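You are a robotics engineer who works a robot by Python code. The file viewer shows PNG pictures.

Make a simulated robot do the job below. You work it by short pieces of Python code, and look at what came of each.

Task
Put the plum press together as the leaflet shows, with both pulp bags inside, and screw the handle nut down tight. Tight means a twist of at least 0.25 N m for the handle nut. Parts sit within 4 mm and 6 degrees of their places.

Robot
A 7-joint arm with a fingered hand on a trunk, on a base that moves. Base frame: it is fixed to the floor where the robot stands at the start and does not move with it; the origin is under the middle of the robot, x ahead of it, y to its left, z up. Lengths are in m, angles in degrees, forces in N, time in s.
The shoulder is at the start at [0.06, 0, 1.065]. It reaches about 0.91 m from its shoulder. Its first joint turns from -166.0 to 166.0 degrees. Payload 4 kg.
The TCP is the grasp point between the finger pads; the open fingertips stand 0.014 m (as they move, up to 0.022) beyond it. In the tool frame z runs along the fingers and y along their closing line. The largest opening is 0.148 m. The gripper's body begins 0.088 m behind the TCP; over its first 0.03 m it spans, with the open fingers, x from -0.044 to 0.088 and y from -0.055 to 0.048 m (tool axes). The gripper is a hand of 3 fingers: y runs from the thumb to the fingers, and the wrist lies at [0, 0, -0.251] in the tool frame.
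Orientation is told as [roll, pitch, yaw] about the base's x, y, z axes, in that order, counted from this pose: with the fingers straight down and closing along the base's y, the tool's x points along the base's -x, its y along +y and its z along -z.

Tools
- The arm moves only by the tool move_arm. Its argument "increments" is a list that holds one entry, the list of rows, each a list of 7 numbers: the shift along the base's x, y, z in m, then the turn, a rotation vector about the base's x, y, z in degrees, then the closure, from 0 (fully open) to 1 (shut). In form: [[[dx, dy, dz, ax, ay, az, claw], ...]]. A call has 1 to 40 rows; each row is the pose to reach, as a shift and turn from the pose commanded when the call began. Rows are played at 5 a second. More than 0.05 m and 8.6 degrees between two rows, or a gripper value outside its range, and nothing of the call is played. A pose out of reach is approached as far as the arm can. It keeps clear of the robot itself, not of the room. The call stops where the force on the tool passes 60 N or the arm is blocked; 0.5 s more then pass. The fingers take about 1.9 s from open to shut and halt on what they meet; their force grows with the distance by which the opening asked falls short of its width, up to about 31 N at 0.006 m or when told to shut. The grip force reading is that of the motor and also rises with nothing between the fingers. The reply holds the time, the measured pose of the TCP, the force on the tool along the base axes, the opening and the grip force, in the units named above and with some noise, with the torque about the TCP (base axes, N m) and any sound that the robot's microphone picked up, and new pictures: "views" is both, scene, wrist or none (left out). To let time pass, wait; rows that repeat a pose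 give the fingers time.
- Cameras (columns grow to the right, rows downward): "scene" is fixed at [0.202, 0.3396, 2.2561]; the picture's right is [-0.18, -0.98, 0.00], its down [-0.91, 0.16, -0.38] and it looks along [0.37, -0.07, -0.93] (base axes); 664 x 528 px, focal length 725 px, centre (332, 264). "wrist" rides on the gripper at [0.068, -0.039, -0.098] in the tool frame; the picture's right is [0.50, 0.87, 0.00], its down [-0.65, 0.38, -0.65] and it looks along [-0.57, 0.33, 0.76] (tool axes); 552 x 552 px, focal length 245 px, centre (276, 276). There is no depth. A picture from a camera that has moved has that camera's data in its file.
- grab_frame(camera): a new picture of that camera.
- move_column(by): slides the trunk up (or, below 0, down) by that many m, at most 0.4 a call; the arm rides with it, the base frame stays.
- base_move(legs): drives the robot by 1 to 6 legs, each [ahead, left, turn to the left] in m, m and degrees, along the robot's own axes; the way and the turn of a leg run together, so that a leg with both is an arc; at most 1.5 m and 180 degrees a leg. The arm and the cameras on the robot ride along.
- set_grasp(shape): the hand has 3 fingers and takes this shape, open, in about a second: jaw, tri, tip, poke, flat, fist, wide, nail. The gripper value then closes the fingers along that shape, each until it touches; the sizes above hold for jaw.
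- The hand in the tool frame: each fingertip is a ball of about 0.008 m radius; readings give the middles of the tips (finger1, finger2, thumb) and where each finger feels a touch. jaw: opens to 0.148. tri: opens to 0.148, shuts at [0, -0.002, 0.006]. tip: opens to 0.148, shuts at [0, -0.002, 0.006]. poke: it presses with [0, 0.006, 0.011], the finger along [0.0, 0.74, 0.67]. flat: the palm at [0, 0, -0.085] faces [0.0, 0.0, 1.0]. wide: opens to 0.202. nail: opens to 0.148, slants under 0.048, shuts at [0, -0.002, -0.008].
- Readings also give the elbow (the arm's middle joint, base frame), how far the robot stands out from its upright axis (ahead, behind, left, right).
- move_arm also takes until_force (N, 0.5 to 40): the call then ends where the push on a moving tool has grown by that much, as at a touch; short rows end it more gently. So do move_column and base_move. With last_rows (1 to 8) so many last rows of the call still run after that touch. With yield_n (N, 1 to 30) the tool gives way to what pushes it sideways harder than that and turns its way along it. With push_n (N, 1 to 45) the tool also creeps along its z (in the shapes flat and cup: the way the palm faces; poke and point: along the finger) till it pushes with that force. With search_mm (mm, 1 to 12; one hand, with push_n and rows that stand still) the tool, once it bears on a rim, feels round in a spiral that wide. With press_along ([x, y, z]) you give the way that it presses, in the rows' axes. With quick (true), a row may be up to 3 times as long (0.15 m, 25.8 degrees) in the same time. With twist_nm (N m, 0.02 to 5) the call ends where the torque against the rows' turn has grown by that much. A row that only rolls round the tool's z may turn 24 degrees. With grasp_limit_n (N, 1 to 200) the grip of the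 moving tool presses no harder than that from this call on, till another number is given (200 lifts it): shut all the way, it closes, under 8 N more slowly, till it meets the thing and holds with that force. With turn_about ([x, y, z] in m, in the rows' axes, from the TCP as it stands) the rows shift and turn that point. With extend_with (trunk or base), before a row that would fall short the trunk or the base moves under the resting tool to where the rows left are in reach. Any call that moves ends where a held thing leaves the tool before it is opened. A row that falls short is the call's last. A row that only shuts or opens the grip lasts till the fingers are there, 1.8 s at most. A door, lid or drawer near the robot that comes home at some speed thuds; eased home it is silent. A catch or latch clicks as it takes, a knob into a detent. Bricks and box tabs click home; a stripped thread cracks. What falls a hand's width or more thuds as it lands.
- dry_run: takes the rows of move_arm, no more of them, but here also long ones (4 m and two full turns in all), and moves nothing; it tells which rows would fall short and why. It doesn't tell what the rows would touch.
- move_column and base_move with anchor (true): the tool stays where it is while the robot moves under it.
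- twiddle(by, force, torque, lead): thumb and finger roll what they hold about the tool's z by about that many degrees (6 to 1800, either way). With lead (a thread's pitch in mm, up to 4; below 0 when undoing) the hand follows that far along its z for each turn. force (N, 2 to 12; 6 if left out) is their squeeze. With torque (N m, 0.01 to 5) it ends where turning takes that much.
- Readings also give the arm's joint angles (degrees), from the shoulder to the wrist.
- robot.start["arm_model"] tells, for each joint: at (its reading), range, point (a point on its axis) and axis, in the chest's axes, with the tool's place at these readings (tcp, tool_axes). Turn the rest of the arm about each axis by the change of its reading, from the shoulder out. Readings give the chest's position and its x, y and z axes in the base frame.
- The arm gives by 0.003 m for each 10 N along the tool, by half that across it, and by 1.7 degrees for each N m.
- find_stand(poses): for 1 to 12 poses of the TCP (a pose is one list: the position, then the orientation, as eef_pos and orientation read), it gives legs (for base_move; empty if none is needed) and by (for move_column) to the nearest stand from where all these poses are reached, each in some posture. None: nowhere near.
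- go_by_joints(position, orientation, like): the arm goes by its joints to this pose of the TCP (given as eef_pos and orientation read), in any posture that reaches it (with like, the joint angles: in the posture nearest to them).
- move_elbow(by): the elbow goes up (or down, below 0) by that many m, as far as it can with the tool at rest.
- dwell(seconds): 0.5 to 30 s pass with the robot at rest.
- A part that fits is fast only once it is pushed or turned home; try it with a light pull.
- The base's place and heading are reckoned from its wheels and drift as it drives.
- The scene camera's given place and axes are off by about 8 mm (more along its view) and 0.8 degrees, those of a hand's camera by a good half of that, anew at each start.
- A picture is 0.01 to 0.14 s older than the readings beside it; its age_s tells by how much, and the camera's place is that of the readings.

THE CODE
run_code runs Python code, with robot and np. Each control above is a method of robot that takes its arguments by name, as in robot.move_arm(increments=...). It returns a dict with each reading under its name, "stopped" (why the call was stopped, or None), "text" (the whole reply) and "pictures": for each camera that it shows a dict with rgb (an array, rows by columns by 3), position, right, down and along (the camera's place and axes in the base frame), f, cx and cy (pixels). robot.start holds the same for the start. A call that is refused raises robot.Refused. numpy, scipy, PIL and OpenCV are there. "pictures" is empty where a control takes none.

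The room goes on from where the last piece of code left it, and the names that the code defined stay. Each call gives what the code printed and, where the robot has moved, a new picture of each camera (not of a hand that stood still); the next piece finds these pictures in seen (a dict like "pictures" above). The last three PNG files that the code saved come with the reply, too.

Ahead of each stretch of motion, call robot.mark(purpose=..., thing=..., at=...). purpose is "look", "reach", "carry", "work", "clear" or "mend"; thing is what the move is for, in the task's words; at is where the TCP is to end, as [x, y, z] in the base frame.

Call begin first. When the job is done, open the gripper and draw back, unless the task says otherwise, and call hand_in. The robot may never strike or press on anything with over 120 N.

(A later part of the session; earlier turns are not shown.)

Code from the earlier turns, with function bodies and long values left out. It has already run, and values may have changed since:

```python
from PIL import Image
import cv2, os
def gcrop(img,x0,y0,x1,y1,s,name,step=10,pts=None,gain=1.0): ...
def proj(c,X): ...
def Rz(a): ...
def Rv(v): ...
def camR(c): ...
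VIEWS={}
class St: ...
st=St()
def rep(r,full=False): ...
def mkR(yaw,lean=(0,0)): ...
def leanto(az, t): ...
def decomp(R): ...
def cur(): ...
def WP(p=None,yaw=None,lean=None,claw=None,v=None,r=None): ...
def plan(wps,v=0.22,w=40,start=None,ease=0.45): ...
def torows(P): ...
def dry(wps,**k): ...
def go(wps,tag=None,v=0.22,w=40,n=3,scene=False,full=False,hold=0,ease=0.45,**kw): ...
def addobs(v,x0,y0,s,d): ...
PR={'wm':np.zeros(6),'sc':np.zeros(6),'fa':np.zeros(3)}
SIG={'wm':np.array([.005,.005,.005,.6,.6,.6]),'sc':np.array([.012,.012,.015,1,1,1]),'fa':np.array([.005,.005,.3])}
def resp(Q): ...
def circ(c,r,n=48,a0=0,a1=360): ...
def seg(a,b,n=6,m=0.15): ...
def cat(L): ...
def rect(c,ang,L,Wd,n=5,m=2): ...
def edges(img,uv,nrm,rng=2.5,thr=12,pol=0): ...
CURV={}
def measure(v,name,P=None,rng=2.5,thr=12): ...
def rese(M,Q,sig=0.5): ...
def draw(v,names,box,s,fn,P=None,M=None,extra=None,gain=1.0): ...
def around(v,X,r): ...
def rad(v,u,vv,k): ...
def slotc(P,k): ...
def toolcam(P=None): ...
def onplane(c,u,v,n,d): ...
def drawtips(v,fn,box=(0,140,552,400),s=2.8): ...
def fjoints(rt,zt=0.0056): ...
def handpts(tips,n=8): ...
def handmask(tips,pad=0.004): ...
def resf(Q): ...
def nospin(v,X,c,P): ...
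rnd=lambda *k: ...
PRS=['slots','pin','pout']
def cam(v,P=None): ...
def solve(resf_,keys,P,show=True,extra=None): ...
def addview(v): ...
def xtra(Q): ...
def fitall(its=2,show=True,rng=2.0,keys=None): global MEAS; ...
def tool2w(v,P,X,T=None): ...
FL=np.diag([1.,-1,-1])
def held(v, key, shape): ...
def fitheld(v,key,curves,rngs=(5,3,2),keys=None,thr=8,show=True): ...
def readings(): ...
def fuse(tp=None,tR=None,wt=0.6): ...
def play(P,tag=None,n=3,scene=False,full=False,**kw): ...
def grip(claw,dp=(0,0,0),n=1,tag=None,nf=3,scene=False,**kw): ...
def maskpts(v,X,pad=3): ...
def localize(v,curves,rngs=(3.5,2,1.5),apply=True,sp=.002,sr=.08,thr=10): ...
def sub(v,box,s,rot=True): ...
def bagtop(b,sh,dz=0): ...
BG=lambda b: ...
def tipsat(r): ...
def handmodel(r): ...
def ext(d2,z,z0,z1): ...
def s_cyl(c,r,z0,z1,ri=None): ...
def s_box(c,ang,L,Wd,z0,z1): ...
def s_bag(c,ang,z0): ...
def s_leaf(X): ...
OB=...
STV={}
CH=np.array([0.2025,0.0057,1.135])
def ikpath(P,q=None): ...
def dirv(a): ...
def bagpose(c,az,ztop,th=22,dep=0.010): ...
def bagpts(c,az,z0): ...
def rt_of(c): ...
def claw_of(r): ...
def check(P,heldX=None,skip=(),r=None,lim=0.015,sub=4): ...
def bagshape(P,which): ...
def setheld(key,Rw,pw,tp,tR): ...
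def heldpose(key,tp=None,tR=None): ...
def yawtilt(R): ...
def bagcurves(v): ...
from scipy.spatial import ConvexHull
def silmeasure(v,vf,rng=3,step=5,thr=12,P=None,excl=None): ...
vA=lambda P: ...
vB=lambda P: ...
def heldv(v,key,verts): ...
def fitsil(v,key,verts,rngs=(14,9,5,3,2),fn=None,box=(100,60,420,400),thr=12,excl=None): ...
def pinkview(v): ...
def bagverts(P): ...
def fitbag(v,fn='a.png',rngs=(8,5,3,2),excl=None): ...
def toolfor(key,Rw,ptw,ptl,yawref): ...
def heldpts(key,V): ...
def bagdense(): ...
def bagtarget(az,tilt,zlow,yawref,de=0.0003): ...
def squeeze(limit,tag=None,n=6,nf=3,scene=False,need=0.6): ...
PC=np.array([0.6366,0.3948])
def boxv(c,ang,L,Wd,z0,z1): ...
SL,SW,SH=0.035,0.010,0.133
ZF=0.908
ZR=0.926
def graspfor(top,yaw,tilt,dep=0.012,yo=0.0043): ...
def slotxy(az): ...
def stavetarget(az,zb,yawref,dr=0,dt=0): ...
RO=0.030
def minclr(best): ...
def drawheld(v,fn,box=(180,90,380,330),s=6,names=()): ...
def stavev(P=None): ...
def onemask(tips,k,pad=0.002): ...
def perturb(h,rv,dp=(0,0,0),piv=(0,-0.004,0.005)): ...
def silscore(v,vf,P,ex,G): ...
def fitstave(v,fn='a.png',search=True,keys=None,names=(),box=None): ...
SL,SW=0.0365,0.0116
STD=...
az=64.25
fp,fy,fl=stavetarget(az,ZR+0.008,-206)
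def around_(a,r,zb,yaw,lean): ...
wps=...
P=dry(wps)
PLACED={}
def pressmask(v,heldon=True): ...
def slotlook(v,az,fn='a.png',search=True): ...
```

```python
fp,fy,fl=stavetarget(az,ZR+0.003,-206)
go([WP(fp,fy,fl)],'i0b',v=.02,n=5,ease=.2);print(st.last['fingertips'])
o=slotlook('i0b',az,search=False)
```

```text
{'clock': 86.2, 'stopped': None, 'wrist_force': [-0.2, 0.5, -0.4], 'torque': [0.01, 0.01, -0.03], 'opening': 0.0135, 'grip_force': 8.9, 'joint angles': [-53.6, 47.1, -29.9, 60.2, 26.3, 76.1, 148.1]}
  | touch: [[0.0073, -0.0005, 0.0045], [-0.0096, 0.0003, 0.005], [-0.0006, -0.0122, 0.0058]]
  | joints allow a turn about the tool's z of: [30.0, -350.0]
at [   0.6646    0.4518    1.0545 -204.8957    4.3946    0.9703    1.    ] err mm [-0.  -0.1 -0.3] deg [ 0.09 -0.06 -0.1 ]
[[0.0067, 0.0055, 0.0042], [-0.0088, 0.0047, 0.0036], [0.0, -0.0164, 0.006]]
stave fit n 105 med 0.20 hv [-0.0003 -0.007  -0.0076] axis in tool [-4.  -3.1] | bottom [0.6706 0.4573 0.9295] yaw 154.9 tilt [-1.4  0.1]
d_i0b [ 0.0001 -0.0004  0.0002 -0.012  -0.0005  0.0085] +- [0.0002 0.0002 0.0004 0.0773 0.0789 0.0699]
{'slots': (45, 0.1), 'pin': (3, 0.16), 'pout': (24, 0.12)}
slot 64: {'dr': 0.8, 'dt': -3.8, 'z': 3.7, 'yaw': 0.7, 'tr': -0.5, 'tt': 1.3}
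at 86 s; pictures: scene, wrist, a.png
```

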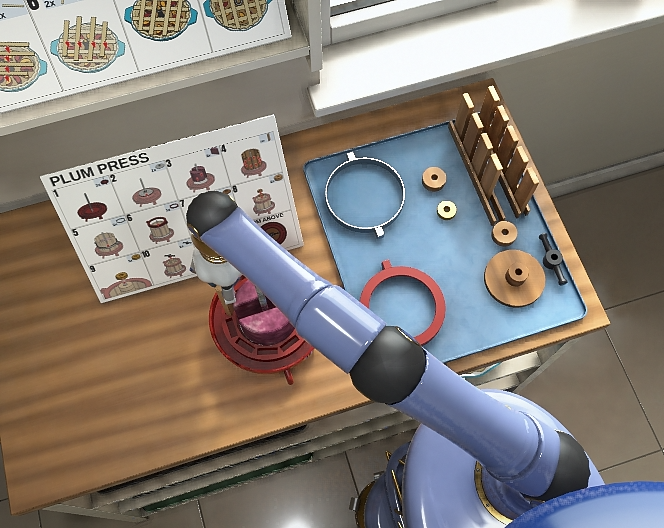

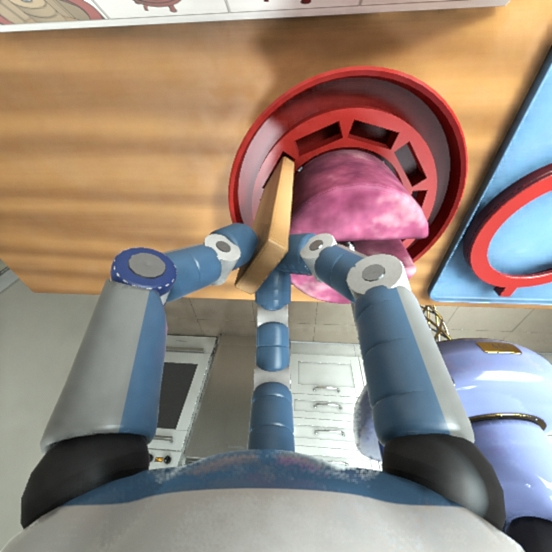

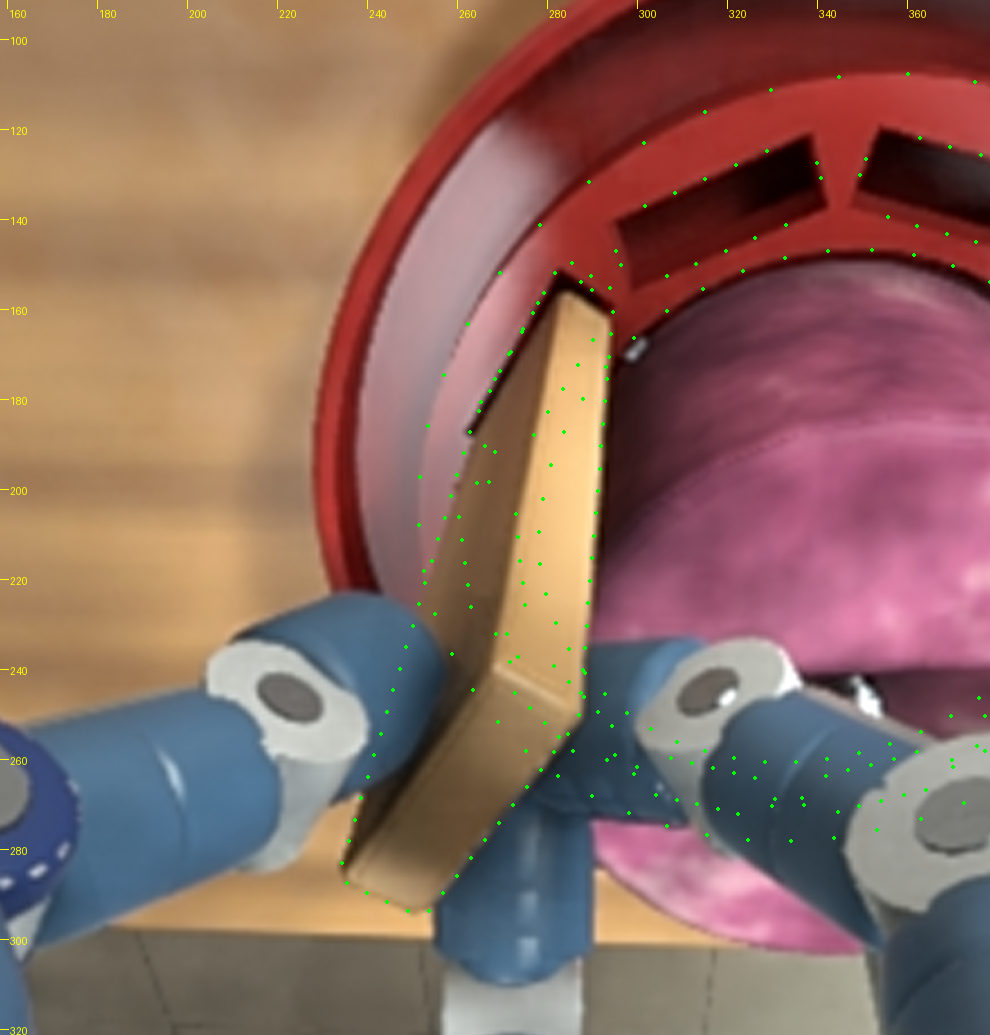

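```python
def woodview(v):
    w=dict(VIEWS[v]);a=w['rgb'].astype(np.float32);s=np.clip(a[...,1]-a[...,2],-2,28)*4+20
    w['rgb']=np.repeat(s[...,None],3,2);VIEWS[v+'w']=w
    if 'd_'+v in PR:PR['d_'+v+'w']=PR['d_'+v]
    return v+'w'
def silmeasure(v,vf,rng=3,step=5,thr=12,P=None,excl=None,pol=0):
    P=P or PR;c=cam(v,P);V=vf(P);u=proj(c,V);h=ConvexHull(u).vertices;h2=np.roll(h,-1)
    Ls=np.linalg.norm(u[h2]-u[h],axis=1);cs=np.r_[0,np.cumsum(Ls)];s=np.arange(step/2,cs[-1],step);k=np.searchsorted(cs,s)-1;f_=((s-cs[k])/Ls[k])[:,None]
    i,j=h[k],h2[k];zi=((V[i]-c['position'])@c['along'])[:,None];zj=((V[j]-c['position'])@c['along'])[:,None];f_=f_*zi/(f_*zi+(1-f_)*zj)
    name='sil_%s_%d'%(v,id(vf));CURV[name]=dict(f=lambda Q:((lambda W:W[i]*(1-f_)+W[j]*f_)(vf(Q)),None))
    uv=proj(c,CURV[name]['f'](P)[0]);t=(u[j]-u[i])/Ls[k][:,None];n=np.stack([t[:,1],-t[:,0]],1)
    e,ok=edges(VIEWS[v]['rgb'],uv,n,rng,thr,pol)
    m=VIEWS[v].get('mask') if excl is None else excl
    if m is not None: ok&=~m[np.clip(uv[:,1].round().astype(int),0,m.shape[0]-1),np.clip(uv[:,0].round().astype(int),0,m.shape[1]-1)]
    return dict(v=v,name=name,e=e[ok],n=n[ok],ok=ok)
for v in('h0','i0','i0b'):
    a=VIEWS[v]['rgb'];print(v,[a[r_,c_].round() for r_,c_ in((170,286),(190,270),(215,262),(270,260),(150,286),(180,262),(200,296),(275,236))])
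ims=[cv2.resize(np.clip((VIEWS[v]['rgb'][140:305,225:310,1]-VIEWS[v]['rgb'][140:305,225:310,2])*2+100,0,255).astype(np.uint8),None,fx=6,fy=6,interpolation=cv2.INTER_CUBIC) for v in('h0','i0','i0b')]
Image.fromarray(np.hstack(ims)).save('a.png')
ims=[cv2.resize(np.clip(VIEWS[v]['rgb'][145:205,252:305],0,255).astype(np.uint8),None,fx=10,fy=10,interpolation=cv2.INTER_CUBIC) for v in('h0','i0','i0b')]
Image.fromarray(np.hstack(ims)).save('b.png')
```

```text
h0 [array([255., 236., 169.], dtype=float32), array([116., 102.,  95.], dtype=float32), array([108.,  92.,  82.], dtype=float32), array([216., 173., 117.], dtype=float32), array([167., 156., 102.], dtype=float32), array([149., 200., 243.], dtype=float32), array([136., 182., 220.], dtype=float32), array([140., 176., 204.], dtype=float32)]
i0 [array([250., 200., 135.], dtype=float32), array([125.,  88.,  62.], dtype=float32), array([118.,  88.,  61.], dtype=float32), array([102.,  79.,  54.], dtype=float32), array([162.,  47.,  41.], dtype=float32), array([201., 158., 162.], dtype=float32), array([60., 28., 28.], dtype=float32), array([190., 154., 112.], dtype=float32)]
i0b [array([234., 183., 123.], dtype=float32), array([117.,  82.,  58.], dtype=float32), array([113.,  84.,  59.], dtype=float32), array([101.,  79.,  53.], dtype=float32), array([153.,  48.,  42.], dtype=float32), array([191., 148., 152.], dtype=float32), array([55., 25., 25.], dtype=float32), array([185., 150., 109.], dtype=float32)]
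at 86 s; pictures: a.png, b.png
```

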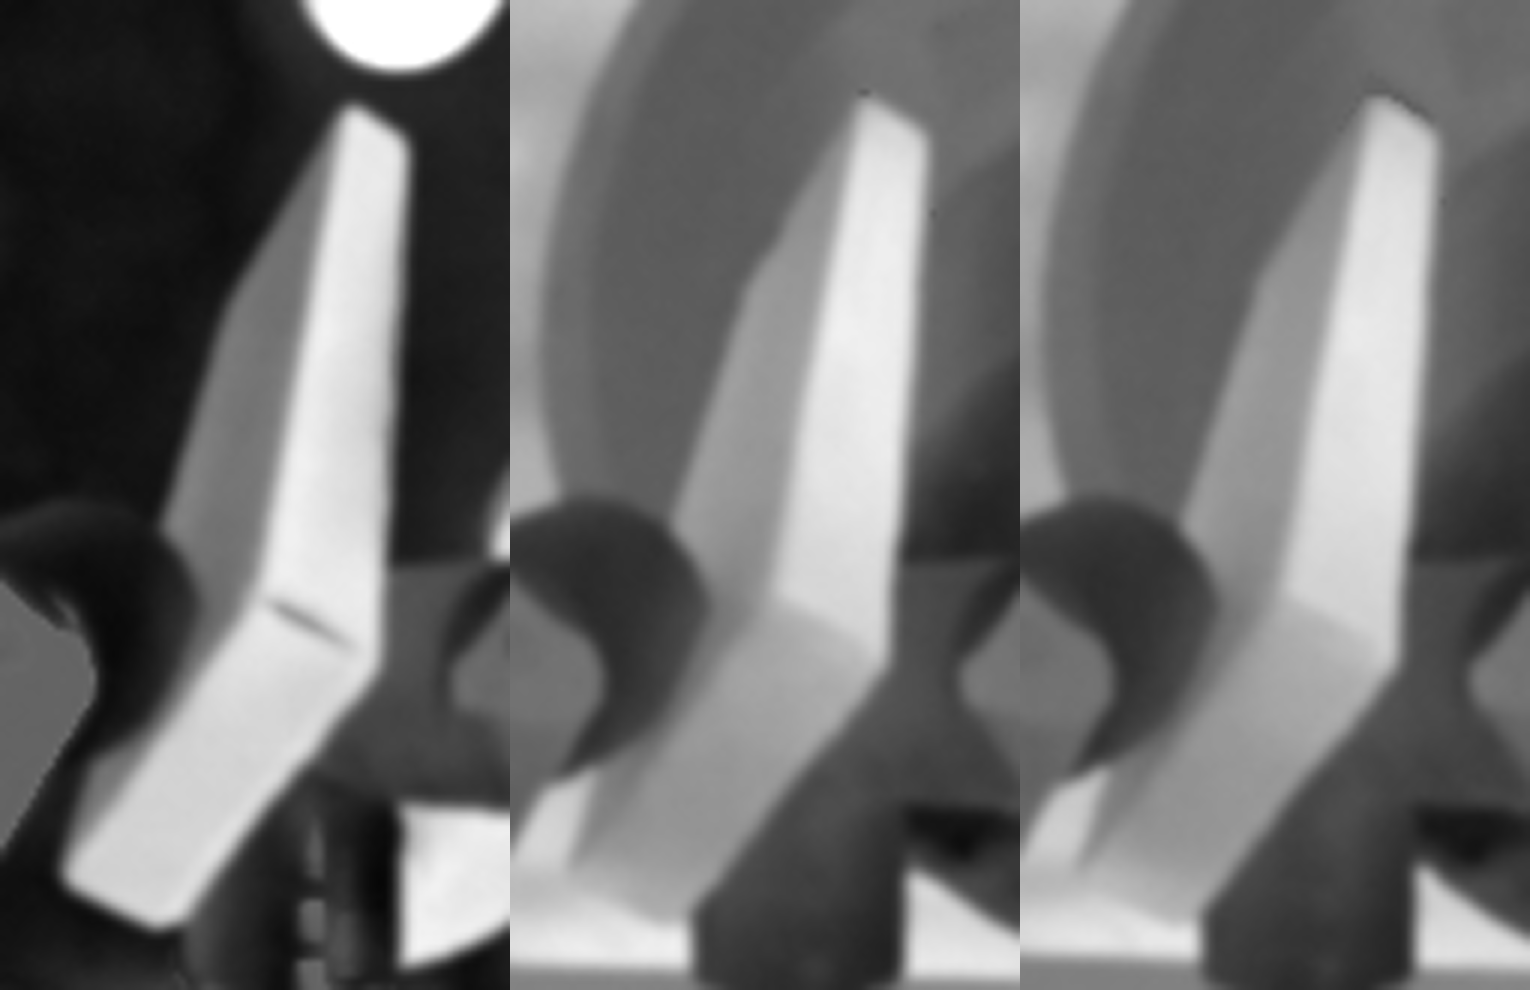

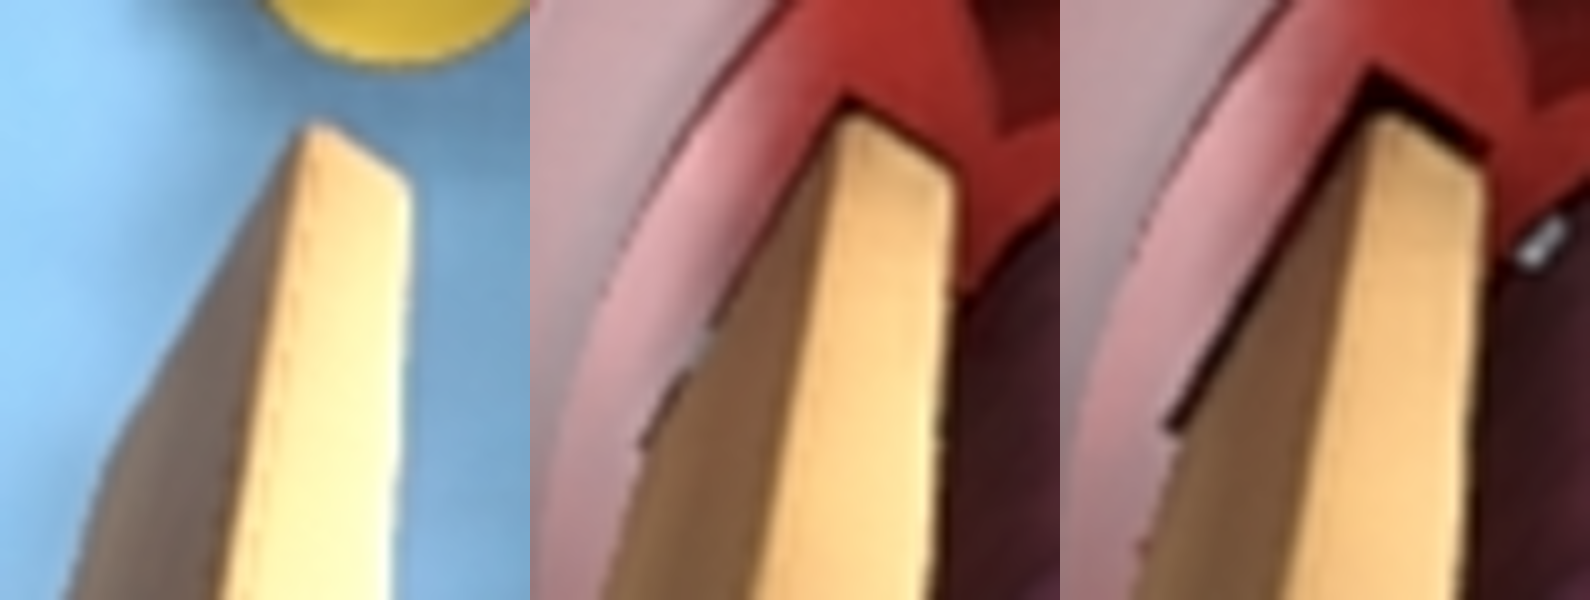

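```python
def woodview(v):
    w=dict(VIEWS[v]);a=w['rgb'].astype(np.float32);s=(a[...,1]-a[...,2])*2
    w['rgb']=np.repeat(s[...,None],3,2);VIEWS[v+'w']=w
    if 'd_'+v in PR:PR['d_'+v+'w']=PR['d_'+v]
    return v+'w'
PIV=np.array([0,-0.0045,0.005]);st.dep=0.0112
def fitstave(v,fn='a.png',search=True,keys=None,names=(),box=None,others=()):
    ex=onemask(VIEWS[v]['tips'],2,0.003)
    for X in others:
        m=ex.astype(np.uint8);cv2.fillConvexPoly(m,cv2.convexHull(proj(cam(v),X).round().astype(np.int32)),1);ex=cv2.dilate(m,np.ones((3,3)))>0
    vf=heldv(v,'hv',stavev);vw=woodview(v);a=cv2.GaussianBlur(np.float32(VIEWS[vw]['rgb']),(0,0),1.3)
    G=(cv2.Sobel(a,-1,1,0)/8*1.5,cv2.Sobel(a,-1,0,1)/8*1.5);h0=PR['hv'].copy()
    if search:
        Rs=Rv(h0[3:])@FL;best=(-1,)
        for rx in np.arange(-7,7.1,.5):
            for ry in np.arange(-5,5.1,.7):
                for dy in(-.001,0,.001):
                    Q=dict(PR);Q['hv']=perturb(h0,Rs@[rx,ry,0],(0,dy,0));s=silscore(v,vf,Q,ex,G)
                    if s>best[0]:best=(s,Q['hv'])
        PR['hv']=best[1]
    for i,g_ in enumerate((3,2,1.5,1.5)):
        hb=PR['hv'].copy();Rs=Rv(hb[3:])@FL
        u0=proj(toolcam(),hb[:3]);u1=proj(toolcam(),hb[:3]-Rs[:,2]*SH);d=(u1-u0)/np.linalg.norm(u1-u0)
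        yy,xx=np.mgrid[:552,:552];low=((xx-u0[0])*d[0]+(yy-u0[1])*d[1])>0.3*np.linalg.norm(u1-u0)
        M=[silmeasure(vw,vf,g_,2,8,excl=ex|~low,pol=-1),silmeasure(v,vf,g_,2.5,8,excl=ex|low)];M=[m for m in M if m['ok'].any()];PR['dv']=np.zeros(6)
        def rf(Q):
            Q=dict(Q);Q['hv']=perturb(hb,Q['dv'][3:],Q['dv'][:3]);return rese(M,Q,.5)
        def xt(Q):
            h=perturb(hb,Q['dv'][3:],Q['dv'][:3]);return np.array([((h[:3]-PIV)@(Rv(h[3:])@FL)[:,2]-st.dep)/.0003])
        solve(rf,['dv']+(keys or []),PR,show=keys if i==3 and keys else False,extra=xt)
        PR['hv']=perturb(hb,PR['dv'][3:],PR['dv'][:3])
    pw,Rw=heldpose('hv');print('stave fit n',[int(m['ok'].sum()) for m in M],'med %.2f'%np.median(np.abs(rese(M,PR,1))),'hv',PR['hv'][:3],'axis in tool',np.degrees((Rv(PR['hv'][3:])@FL)[:2,2]).round(1),'foot in tool',heldpts('hv',np.array([[0,0,-SH]]))[0],'yaw %.1f'%(yawtilt(Rw)[0]-decomp(st.R)[0]))
    u=proj(cam(v),vf(PR));c=(u.min(0)+u.max(0))/2;hh=max(110,(u.max(0)-u.min(0)).max()/2+30)
    if fn:draw(v,[M[0]['name']]+list(names),box or (c[0]-100,c[1]-hh,c[0]+100,c[1]+hh),4.5,fn)
for v in('h0','i0'):fitstave(v,None)
o=slotlook('i0b',az)
```

```text
stave fit n [84, 37] med 0.11 hv [-0.001  -0.0063 -0.0061] axis in tool [-1.6 -3.7] foot in tool [0.0026 0.0023 0.1266] yaw -1.0
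stave fit n [85, 38] med 0.15 hv [-0.0011 -0.0065 -0.0062] axis in tool [-2.2 -3.9] foot in tool [0.0042 0.0026 0.1264] yaw -1.3
stave fit n [87, 37] med 0.20 hv [-0.001  -0.0065 -0.0063] axis in tool [-2.4 -3.8] foot in tool [0.0046 0.0024 0.1262] yaw -1.3
d_i0b [ 0.0001 -0.0004  0.0002 -0.012  -0.0005  0.0085] +- [0.0002 0.0002 0.0004 0.0773 0.0789 0.0699]
{'slots': (45, 0.1), 'pin': (3, 0.16), 'pout': (24, 0.12)}
slot 64: {'dr': -1.2, 'dt': 0.7, 'z': 2.4, 'yaw': -0.4, 'tr': 0.3, 'tt': -0.3}
at 86 s; pictures: a.png
```

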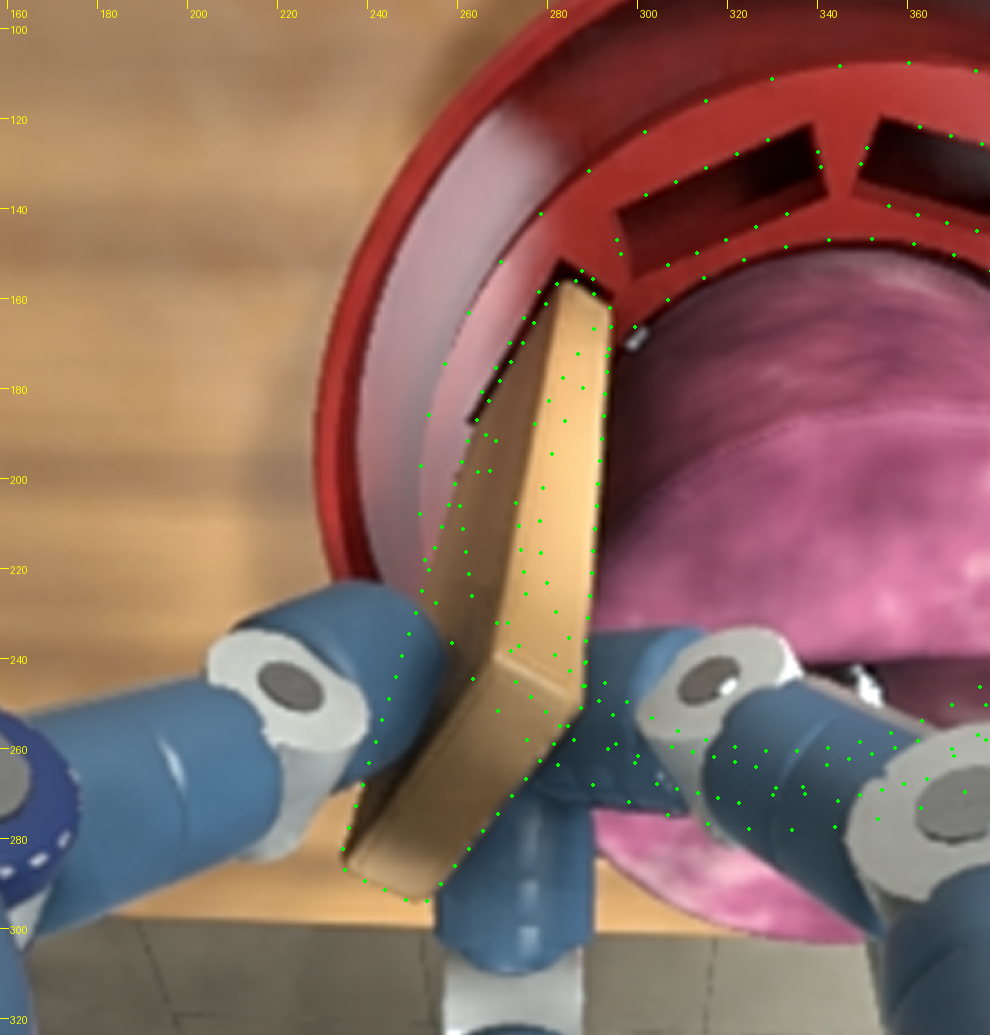

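```python
def insert(az,tag,dt=0.0002,force=3.0,zend=ZF-0.003):
    yr=cur()[3];pw,Rw=heldpose('hv');z=(pw-Rw[:,2]*SH)[2]
    f1,fy,fl=stavetarget(az,max(min(z,ZR+0.003),ZR+0.0015) if z>ZR else z,yr,dt=dt);f2,_,_=stavetarget(az,zend,yr,dt=dt)
    P=plan([WP(f1,fy,fl,v=.014,r=0),WP(f2,v=.013)],ease=.2)
    r=play(P,tag,n=4,until_force=force);print(st.last['fingertips']);return r
r=insert(az,'j0')
o=slotlook('j0',az,search=False)
```

```text
{'clock': 89.0, 'stopped': "stopped in row 11: the force on the tool changed by as much as was asked; the commanded pose now lies on the row's line, as far along as the tool got", 'wrist_force': [0.4, -0.4, 1.1], 'torque': [-0.01, -0.03, -0.05], 'opening': 0.0135, 'grip_force': 9.1, 'joint angles': [-53.7, 47.8, -29.4, 62.4, 26.7, 73.2, 147.1]}
  | touch: [[0.0069, 0.0, 0.0049], [-0.0094, -0.0006, 0.0046], [0.0005, -0.0122, 0.0062]]
  | joints allow a turn about the tool's z of: [30.0, -350.0]
  | stopped in row 11: the force on the tool changed by as much as was asked; the commanded pose now lies on the row's line, as far along as the tool got
at [   0.6654    0.4515    1.0351 -204.4075    4.5586    0.9289    1.    ] err mm [ 0.4 -0.5  3.9] deg [0.03 0.05 0.29]
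[[0.0067, 0.0055, 0.0042], [-0.0088, 0.0047, 0.0036], [0.0, -0.0164, 0.006]]
stave fit n [82, 37] med 0.23 hv [-0.0011 -0.0066 -0.006 ] axis in tool [-1.3 -4.4] foot in tool [0.0021 0.0036 0.1266] yaw -2.3
d_j0 [-0.0003  0.0004  0.0008 -0.0032  0.0007 -0.0364] +- [0.0002 0.0002 0.0004 0.0772 0.079  0.0683]
{'slots': (45, 0.1), 'pin': (5, 0.15), 'pout': (24, 0.1)}
slot 64: {'dr': -1.4, 'dt': 3.2, 'z': -16.6, 'yaw': -1.0, 'tr': 0.6, 'tt': -1.4}
at 89 s; pictures: scene, wrist, a.png
```

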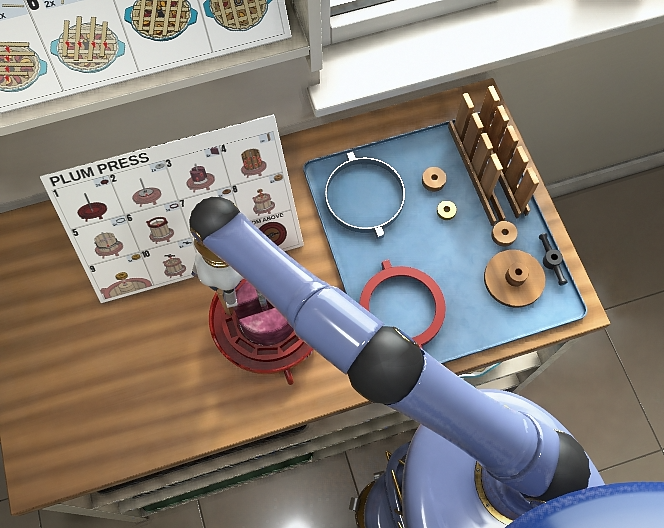

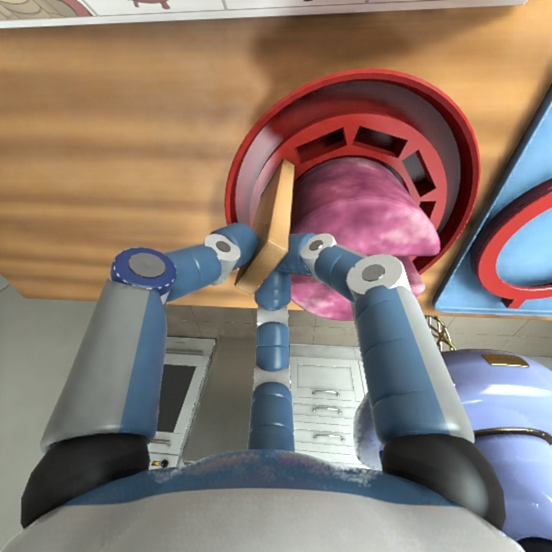

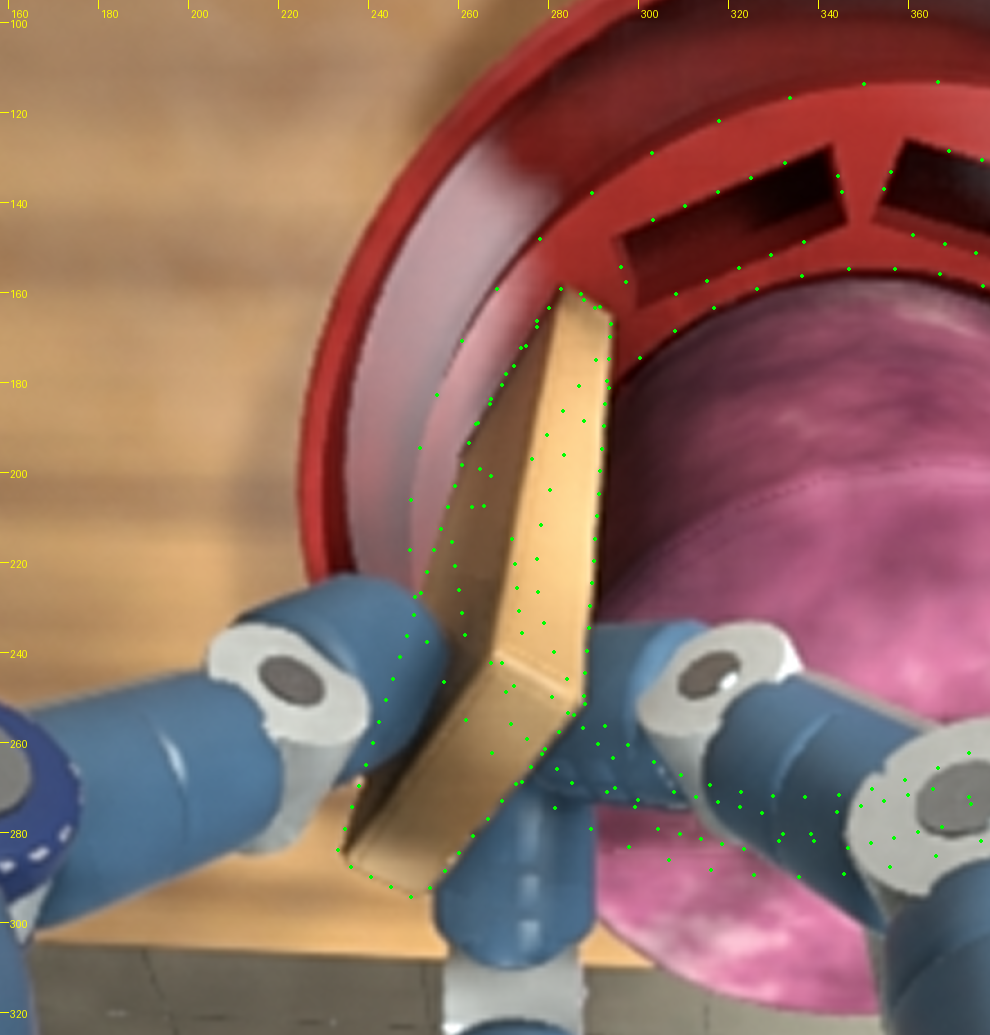

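```python
ZF=0.9092
def release(az,tag,ro=0.027,fn='a.png'):
    robot.mark(purpose='clear',thing='stave',at=(st.p+[0,0,0.035]).tolist())
    r=grip(claw_of(ro),tag=tag,nf=3);PLACED[az]=1;OB['t%d'%az]=s_box(slotxy(az),az+90,SL,SW,ZF,ZF+SH)
    k='T%d'%az;PR[k]=np.r_[slotxy(az)[:2],az+90];CURV[k]=dict(f=lambda P:rect([*P[k][:2],ZF+SH-.0005],P[k][2],SL-.001,SW-.001,8,3))
    pressmask(tag,False);localize(tag,PRS,sp=.0012)
    VIEWS[tag]['mask']=onemask(VIEWS[tag]['tips'],2,0.001)
    vf=lambda P:stavev(P)@(Rv([*P['tl'][:2],0])@Rz(az+90+P['tl'][2])).T+Rv([*P['tl'][:2],0])@[0,0,SH]+slotxy(az)+[0,0,ZF]
    PR['tl']=np.zeros(3);SIG['tl']=np.array([5,5,1.])
    u0=proj(cam(tag),slotxy(az)+[0,0,ZF+SH]);yy,xx=np.mgrid[:552,:552];far=np.hypot(xx-u0[0],yy-u0[1])>65
    for g_ in(5,3,2):
        M=[silmeasure(tag,vf,g_,2.5,8,excl=VIEWS[tag]['mask']|far)];solve(lambda Q:rese(M,Q,max(.5,g_/3)),['tl'],PR,show=False)
    up=np.degrees((Rv([*PR['tl'][:2],0]))[:,2]);print('stands: tilt out %.1f along %.1f yaw %.1f med %.2f'%(up@dirv(az),up@dirv(az+90),PR['tl'][2],np.median(np.abs(rese(M,PR,1)))))
    if fn:draw(tag,[M[0]['name']],(u0[0]-100,u0[1]-150,u0[0]+120,u0[1]+70),4,fn)
release(az,'r0')
```

```text
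{'clock': 90.4, 'stopped': None, 'wrist_force': [0.2, 0.1, 0.2], 'torque': [-0.01, 0.06, 0.02], 'opening': 0.0378, 'grip_force': 0.0, 'joint angles': [-53.7, 47.8, -29.4, 62.4, 26.7, 73.2, 147.1]}
  | mean force: [0.08, -0.12, 0.61]
  | joints allow a turn about the tool's z of: [30.0, -350.0]
tips [[0.0234, 0.0134, 0.0058], [-0.0234, 0.013, 0.0066], [0.0003, -0.0272, 0.0057]]
at [   0.6652    0.4518    1.0357 -204.4242    4.5489    0.9351    0.7432]
d_r0 [ 0.      0.      0.0001 -0.0017 -0.0042 -0.0233] +- [0.0002 0.0002 0.0004 0.0768 0.0786 0.069 ]
{'slots': (44, 0.09), 'pin': (4, 0.09), 'pout': (25, 0.11)}
stands: tilt out -0.2 along 0.4 yaw 0.1 med 0.27
at 90 s; pictures: scene, wrist, a.png
```

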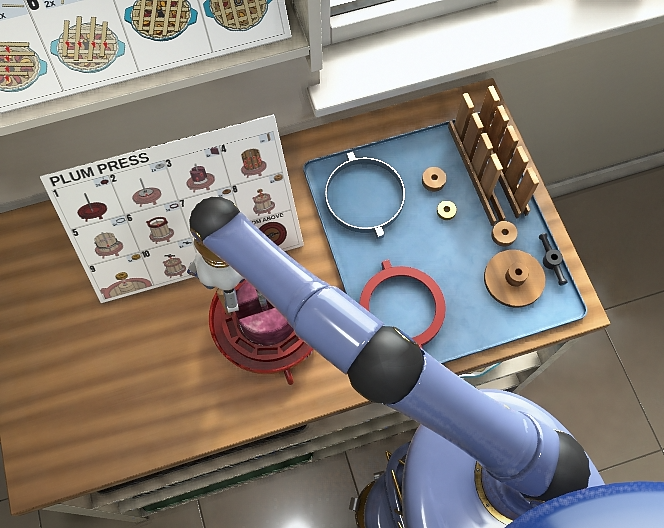

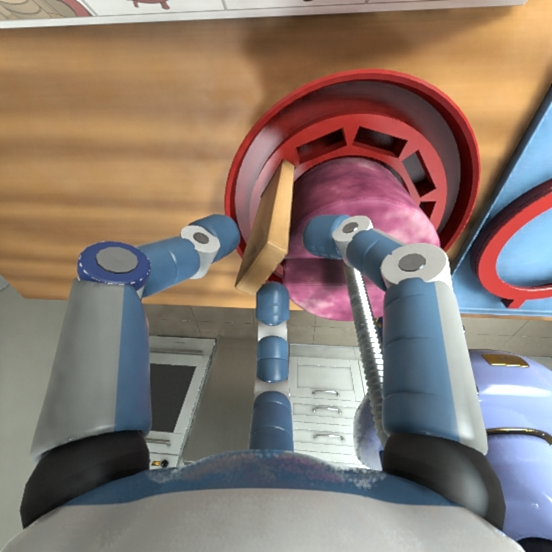

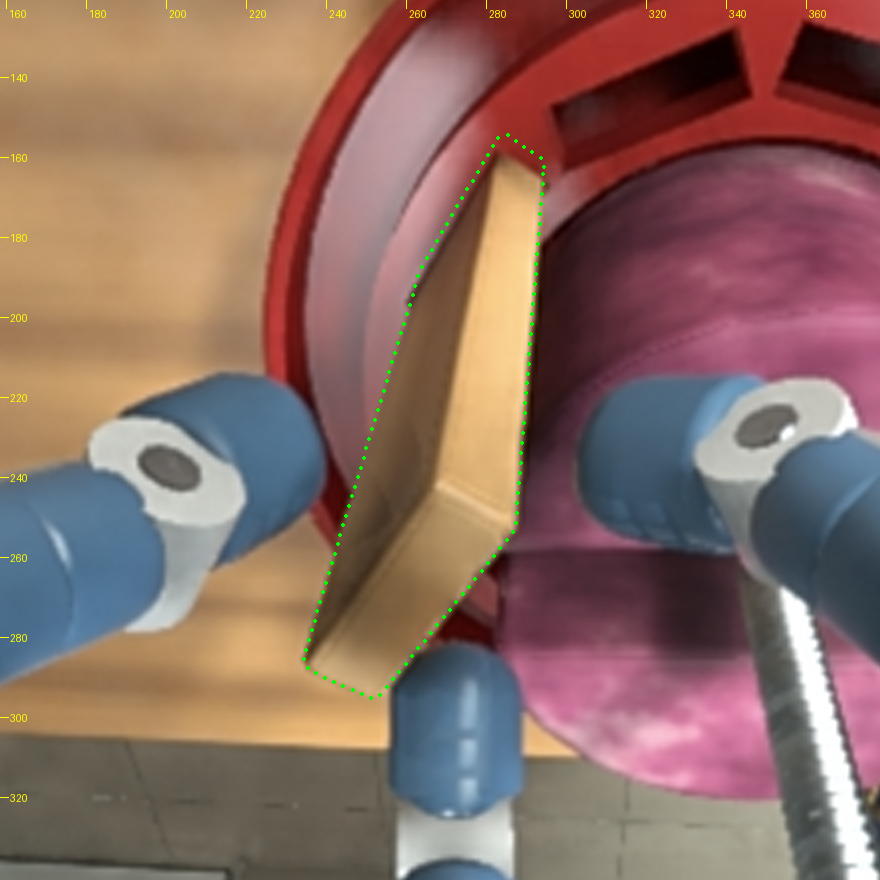

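```python
ZT=0.9988
for k in STV:STV[k][2]=ZT
SHO=CH+Rz(6.94)@[0.06,0,0]
def reach(P): return max(np.linalg.norm(x[:3]-mkR(x[3],x[4:6])[:,2]*.251-SHO) for x in P)
def fetch(k,yaw,tilt,tag,over=True,dep=0.0115,via=None,run=True):
    g,ln=graspfor(STV[k],yaw,tilt,dep);p=st.p.copy();c=cur();back=dirv(187.55)*np.tan(np.radians(tilt))
    out=(g-p);out[2]=0;out/=np.linalg.norm(out)
    wps=[WP(p+[0,0,.04],v=.1,r=.012)]
    if via is not None:wps+=via
    elif over:wps+=[WP(np.r_[p[:2]+out[:2]*.012,1.135],r=.015),WP(np.r_[(p+out*.16)[:2],1.135],c[3]+(yaw-c[3])*.3,c[4:6]*.7+ln*.3,r=.06)]
    wps+=[WP(g+back*.055+[0,0,.06]-out*.02,yaw,ln,claw_of(RO),r=.03),WP(g+back*.025+[0,0,.025],v=.12,r=.01),WP(g,v=.06)]
    P=plan(wps);best=check(P);print('reach %.3f'%reach(P))
    rr=robot.dry_run(increments=[torows(P[:40])])['text'].split('\n')[0];print(rr)
    if not run or minclr(best)<-0.0025 or 'every row' not in rr:return None
    robot.mark(purpose='reach',thing='stave',at=g.tolist())
    r=play(P,tag+'a',n=1)
    if r['stopped']:return None
    r=squeeze(9,tag,n=4,nf=2);del OB['st'+k]
    setheld('hv',Rz(yaw),STV[k],g,mkR(yaw,ln));st.hv0=PR['hv'].copy();st.dep=(PR['hv'][:3]-PIV)@(Rv(PR['hv'][3:])@FL)[:,2]+0.0002
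    st.back=back;return r
def carry(az,yaw,route,tag,guess=(3.8,-1.5),side=0.06,run=True,lift=0.042):
    Rs=Rv(st.hv0[3:])@FL
    PR['hv']=perturb(st.hv0,np.array([-guess[0],0,0])+[0,-guess[1],0],(-0.0007,-0.0014,0))
    fp,fy,fl=stavetarget(az,ZR+0.0055,yaw);c=cur();p=st.p.copy()
    wps=[WP(p+[0,0,lift],v=.08,r=.007),WP(p+dirv(97.55)*side+st.back*.04+[0,0,lift+.015],v=.15,r=.03)]
    n=len(route)
    for i,(a,r_) in enumerate(route):
        f=min(1,(0.72+0.28*(i+1)/n));y=c[3]+(fy-c[3])*f;l=c[4:6]+(fl-c[4:6])*f;b=heldpts('hv',np.array([[0,0,-SH]]))[0]
        wps.append(WP(np.r_[PC,.946]+dirv(a)*r_-mkR(y,l)@b,y,l,r=.035,v=.22 if i==0 else .16))
    wps+=[WP(fp+dirv(az)*.004+[0,0,.008],fy,fl,v=.08,r=.008),WP(fp,v=.035)]
    P=plan(wps);k0=3;best=check(P[k0:],heldpts('hv',STD),r=.014);print('reach %.3f'%reach(P))
    rr=robot.dry_run(increments=[torows(P[:40])])['text'].split('\n')[0];print(rr)
    if not run or minclr(best)<0.003 or 'every row' not in rr:return None
    robot.mark(purpose='carry',thing='stave',at=(fp-[0,0,.022]).tolist())
    r=play(P,tag,n=5,scene=True);print(st.last['fingertips'])
    return slotlook(tag,az)
print(Rv(PR['hv'][3:])@FL);t_=perturb(np.array([0,-.0043,-.0057,0,0,180.]),np.array([-3.8,1.5,0]));print(np.degrees((Rv(t_[3:])@FL)[:2,2]),t_)
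r=fetch('L1',-172.45,0,'g1')
```

```text
[[-0.9988 -0.0426 -0.0234]
 [-0.0407  0.9963 -0.0763]
 [ 0.0265 -0.0752 -0.9968]]
[-1.4987 -3.7968] [ -0.0003  -0.005   -0.0057   2.3557   5.9678 179.8856]
clear: {'stR0/f2': (13.8, 21.0), 'stL1/f2': (8.6, 19.0), 'stL2/f1': (6.8, 19.5), 'stR2/f1': (13.7, 21.0), 't64/f1': (6.2, 0.0)} rows 22
reach 0.624
every row is in reach
{'clock': 95.0, 'stopped': None, 'wrist_force': [-0.1, -0.6, 0.3], 'torque': [0.02, -0.01, -0.03], 'opening': 0.0428, 'grip_force': 0.1, 'joint angles': [2.9, 50.9, -28.4, 64.5, 23.3, 69.9, 59.4]}
  | joints allow a turn about the tool's z of: [130.0, -260.0]
at [   0.8393   -0.0935    0.9929 -172.593     0.1249   -0.0671    0.7027] err mm [-0.2 -0.4 -0.2] deg [-0.14  0.12 -0.07]
{'clock': 97.1, 'stopped': None, 'wrist_force': [0.5, 0.4, -0.6], 'torque': [-0.02, 0.02, 0.0], 'opening': 0.0131, 'grip_force': 9.0, 'joint angles': [2.9, 50.8, -28.4, 64.5, 23.3, 69.9, 59.4]}
  | mean force: [-0.22, 0.13, 0.13]
  | touch: [[0.0063, 0.0023, 0.004], [-0.0061, 0.0013, 0.0034], [-0.0001, -0.0102, 0.0067]]
  | joints allow a turn about the tool's z of: [130.0, -260.0]
tips [[0.0066, 0.0062, 0.0047], [-0.0073, 0.007, 0.0037], [-0.0004, -0.0164, 0.0059]]
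at [   0.8392   -0.0936    0.9929 -172.6487    0.1951   -0.0991    1.    ]
at 97 s; pictures: scene, wrist
```

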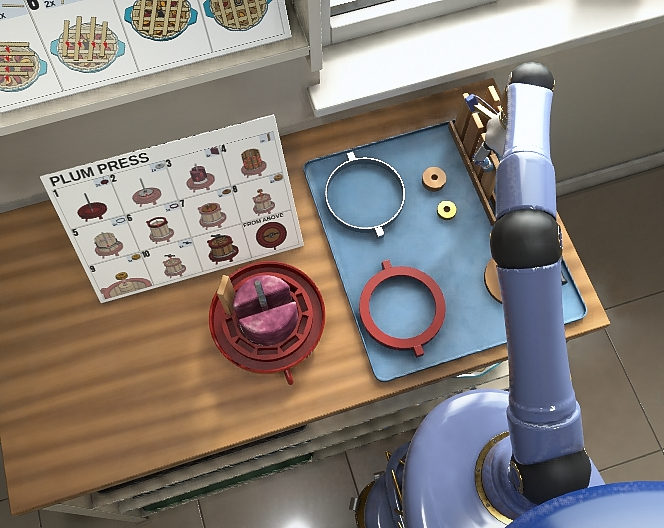

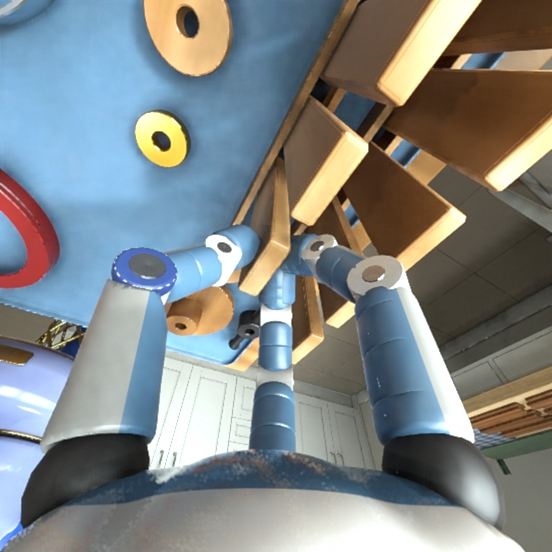

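```python
RAILS=[k for k in OB if k.startswith('rail')]
def carry(az,yaw,route,tag,guess=(3.8,-1.0),side=0.06,run=True,lift=0.045):
    PR['hv']=perturb(st.hv0,np.array([-guess[0],-guess[1],0]),(-0.0005,-0.0014,0))
    fp,fy,fl=stavetarget(az,ZR+0.0055,yaw);c=cur();p=st.p.copy()
    wps=[WP(p+[0,0,lift],v=.08,r=.007),WP(p+dirv(97.55)*side+st.back*.06+[0,0,lift+.012],v=.15,r=.025)]
    n=len(route)
    for i,(a,r_) in enumerate(route):
        f=min(1,(0.72+0.28*(i+1)/n));y=c[3]+(fy-c[3])*f;l=c[4:6]+(fl-c[4:6])*f;b=heldpts('hv',np.array([[0,0,-SH]]))[0]
        wps.append(WP(np.r_[PC,.946]+dirv(a)*r_-mkR(y,l)@b,y,l,r=.035,v=.22 if i==0 else .16))
    wps+=[WP(fp+dirv(az)*.004+[0,0,.008],fy,fl,v=.08,r=.008),WP(fp,v=.035)]
    P=plan(wps);best=check(P[2:],heldpts('hv',STD),r=.014,skip=RAILS+['tray']);print('reach %.3f'%reach(P))
    rr=robot.dry_run(increments=[torows(P[:40])])['text'].split('\n')[0];print(rr)
    if not run or minclr(best)<0.003 or 'every row' not in rr:return None
    robot.mark(purpose='carry',thing='stave',at=(fp-[0,0,.022]).tolist())
    r=play(P,tag,n=5,scene=True);print(st.last['fingertips'])
    return slotlook(tag,az)
def slotlook(v,az,fn='a.png',search=True):
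    oth=[boxv(slotxy(a),a+90,SL,SW,ZR,ZF+SH) for a in PLACED if abs((a-az+180)%360-180)<40]
    fitstave(v,None,search,others=oth);pressmask(v);localize(v,PRS,sp=.0012)
    pw,Rw=heldpose('hv');b=pw-Rw[:,2]*SH-slotxy(az);ya,tl=yawtilt(Rw)
    o=dict(dr=b@dirv(az)*1e3,dt=b@dirv(az+90)*1e3,z=(b[2]-ZR)*1e3,yaw=(ya-az-90+180)%360-180,tr=tl@dirv(az)[:2],tt=tl@dirv(az+90)[:2])
    print('slot %.0f:'%az,{k:round(float(x),1) for k,x in o.items()})
    if fn:
        M=silmeasure(v,heldv(v,'hv',stavev));u=proj(cam(v),np.array([pw,pw-Rw[:,2]*SH]));c=u.mean(0);hh=max(115,abs(u[0,1]-u[1,1])/2+60)
        draw(v,[M['name']]+PRS,(c[0]-110,c[1]-hh-15,c[0]+110,c[1]+hh-15),4.5,fn)
    return o
az=100.25
o=carry(az,-170,[(235,.135),(185,.112),(135,.098)],'i1')
```

```text
clear: {'slotring/held': (5.5, 24.0), 'stL2/held': (11.6, 0.5), 'bagF/held': (10.4, 24.0), 'bagN/held': (11.4, 24.0), 't64/f1': (7.0, 24.0), 't64/held': (4.9, 24.0)} rows 25
reach 0.605
every row is in reach
{'clock': 102.9, 'stopped': None, 'wrist_force': [-0.2, 0.3, -1.5], 'torque': [0.03, 0.02, 0.01], 'opening': 0.0135, 'grip_force': 9.1, 'joint angles': [-51.7, 41.9, -17.5, 65.3, 15.9, 73.6, 120.9]}
  | touch: [[0.0023, 0.003, 0.0041], [-0.0035, 0.0023, 0.0035], [0.0002, -0.0106, 0.0057]]
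  | joints allow a turn about the tool's z of: [60.0, -320.0]
at [   0.6261    0.458     1.0585 -169.8668    3.3837    1.762     1.    ] err mm [0.3 0.2 0.1] deg [-0.12 -0.18  0.1 ]
[[0.0057, 0.007, 0.003], [-0.0059, 0.0063, 0.0024], [-0.0004, -0.0164, 0.0059]]
stave fit n [55, 36] med 0.16 hv [-0.0008 -0.0056 -0.0059] axis in tool [-0.6 -5. ] foot in tool [0.0006 0.006  0.1266] yaw -0.7
d_i1 [ 0.0006  0.0005 -0.0001  0.0051 -0.0054  0.011 ] +- [0.0002 0.0002 0.0005 0.0782 0.0786 0.074 ]
{'slots': (34, 0.12), 'pin': (3, 0.19), 'pout': (22, 0.1)}
slot 100: {'dr': -3.3, 'dt': 0.3, 'z': 5.7, 'yaw': -0.8, 'tr': 1.4, 'tt': -0.5}
at 103 s; pictures: scene, wrist, a.png
```

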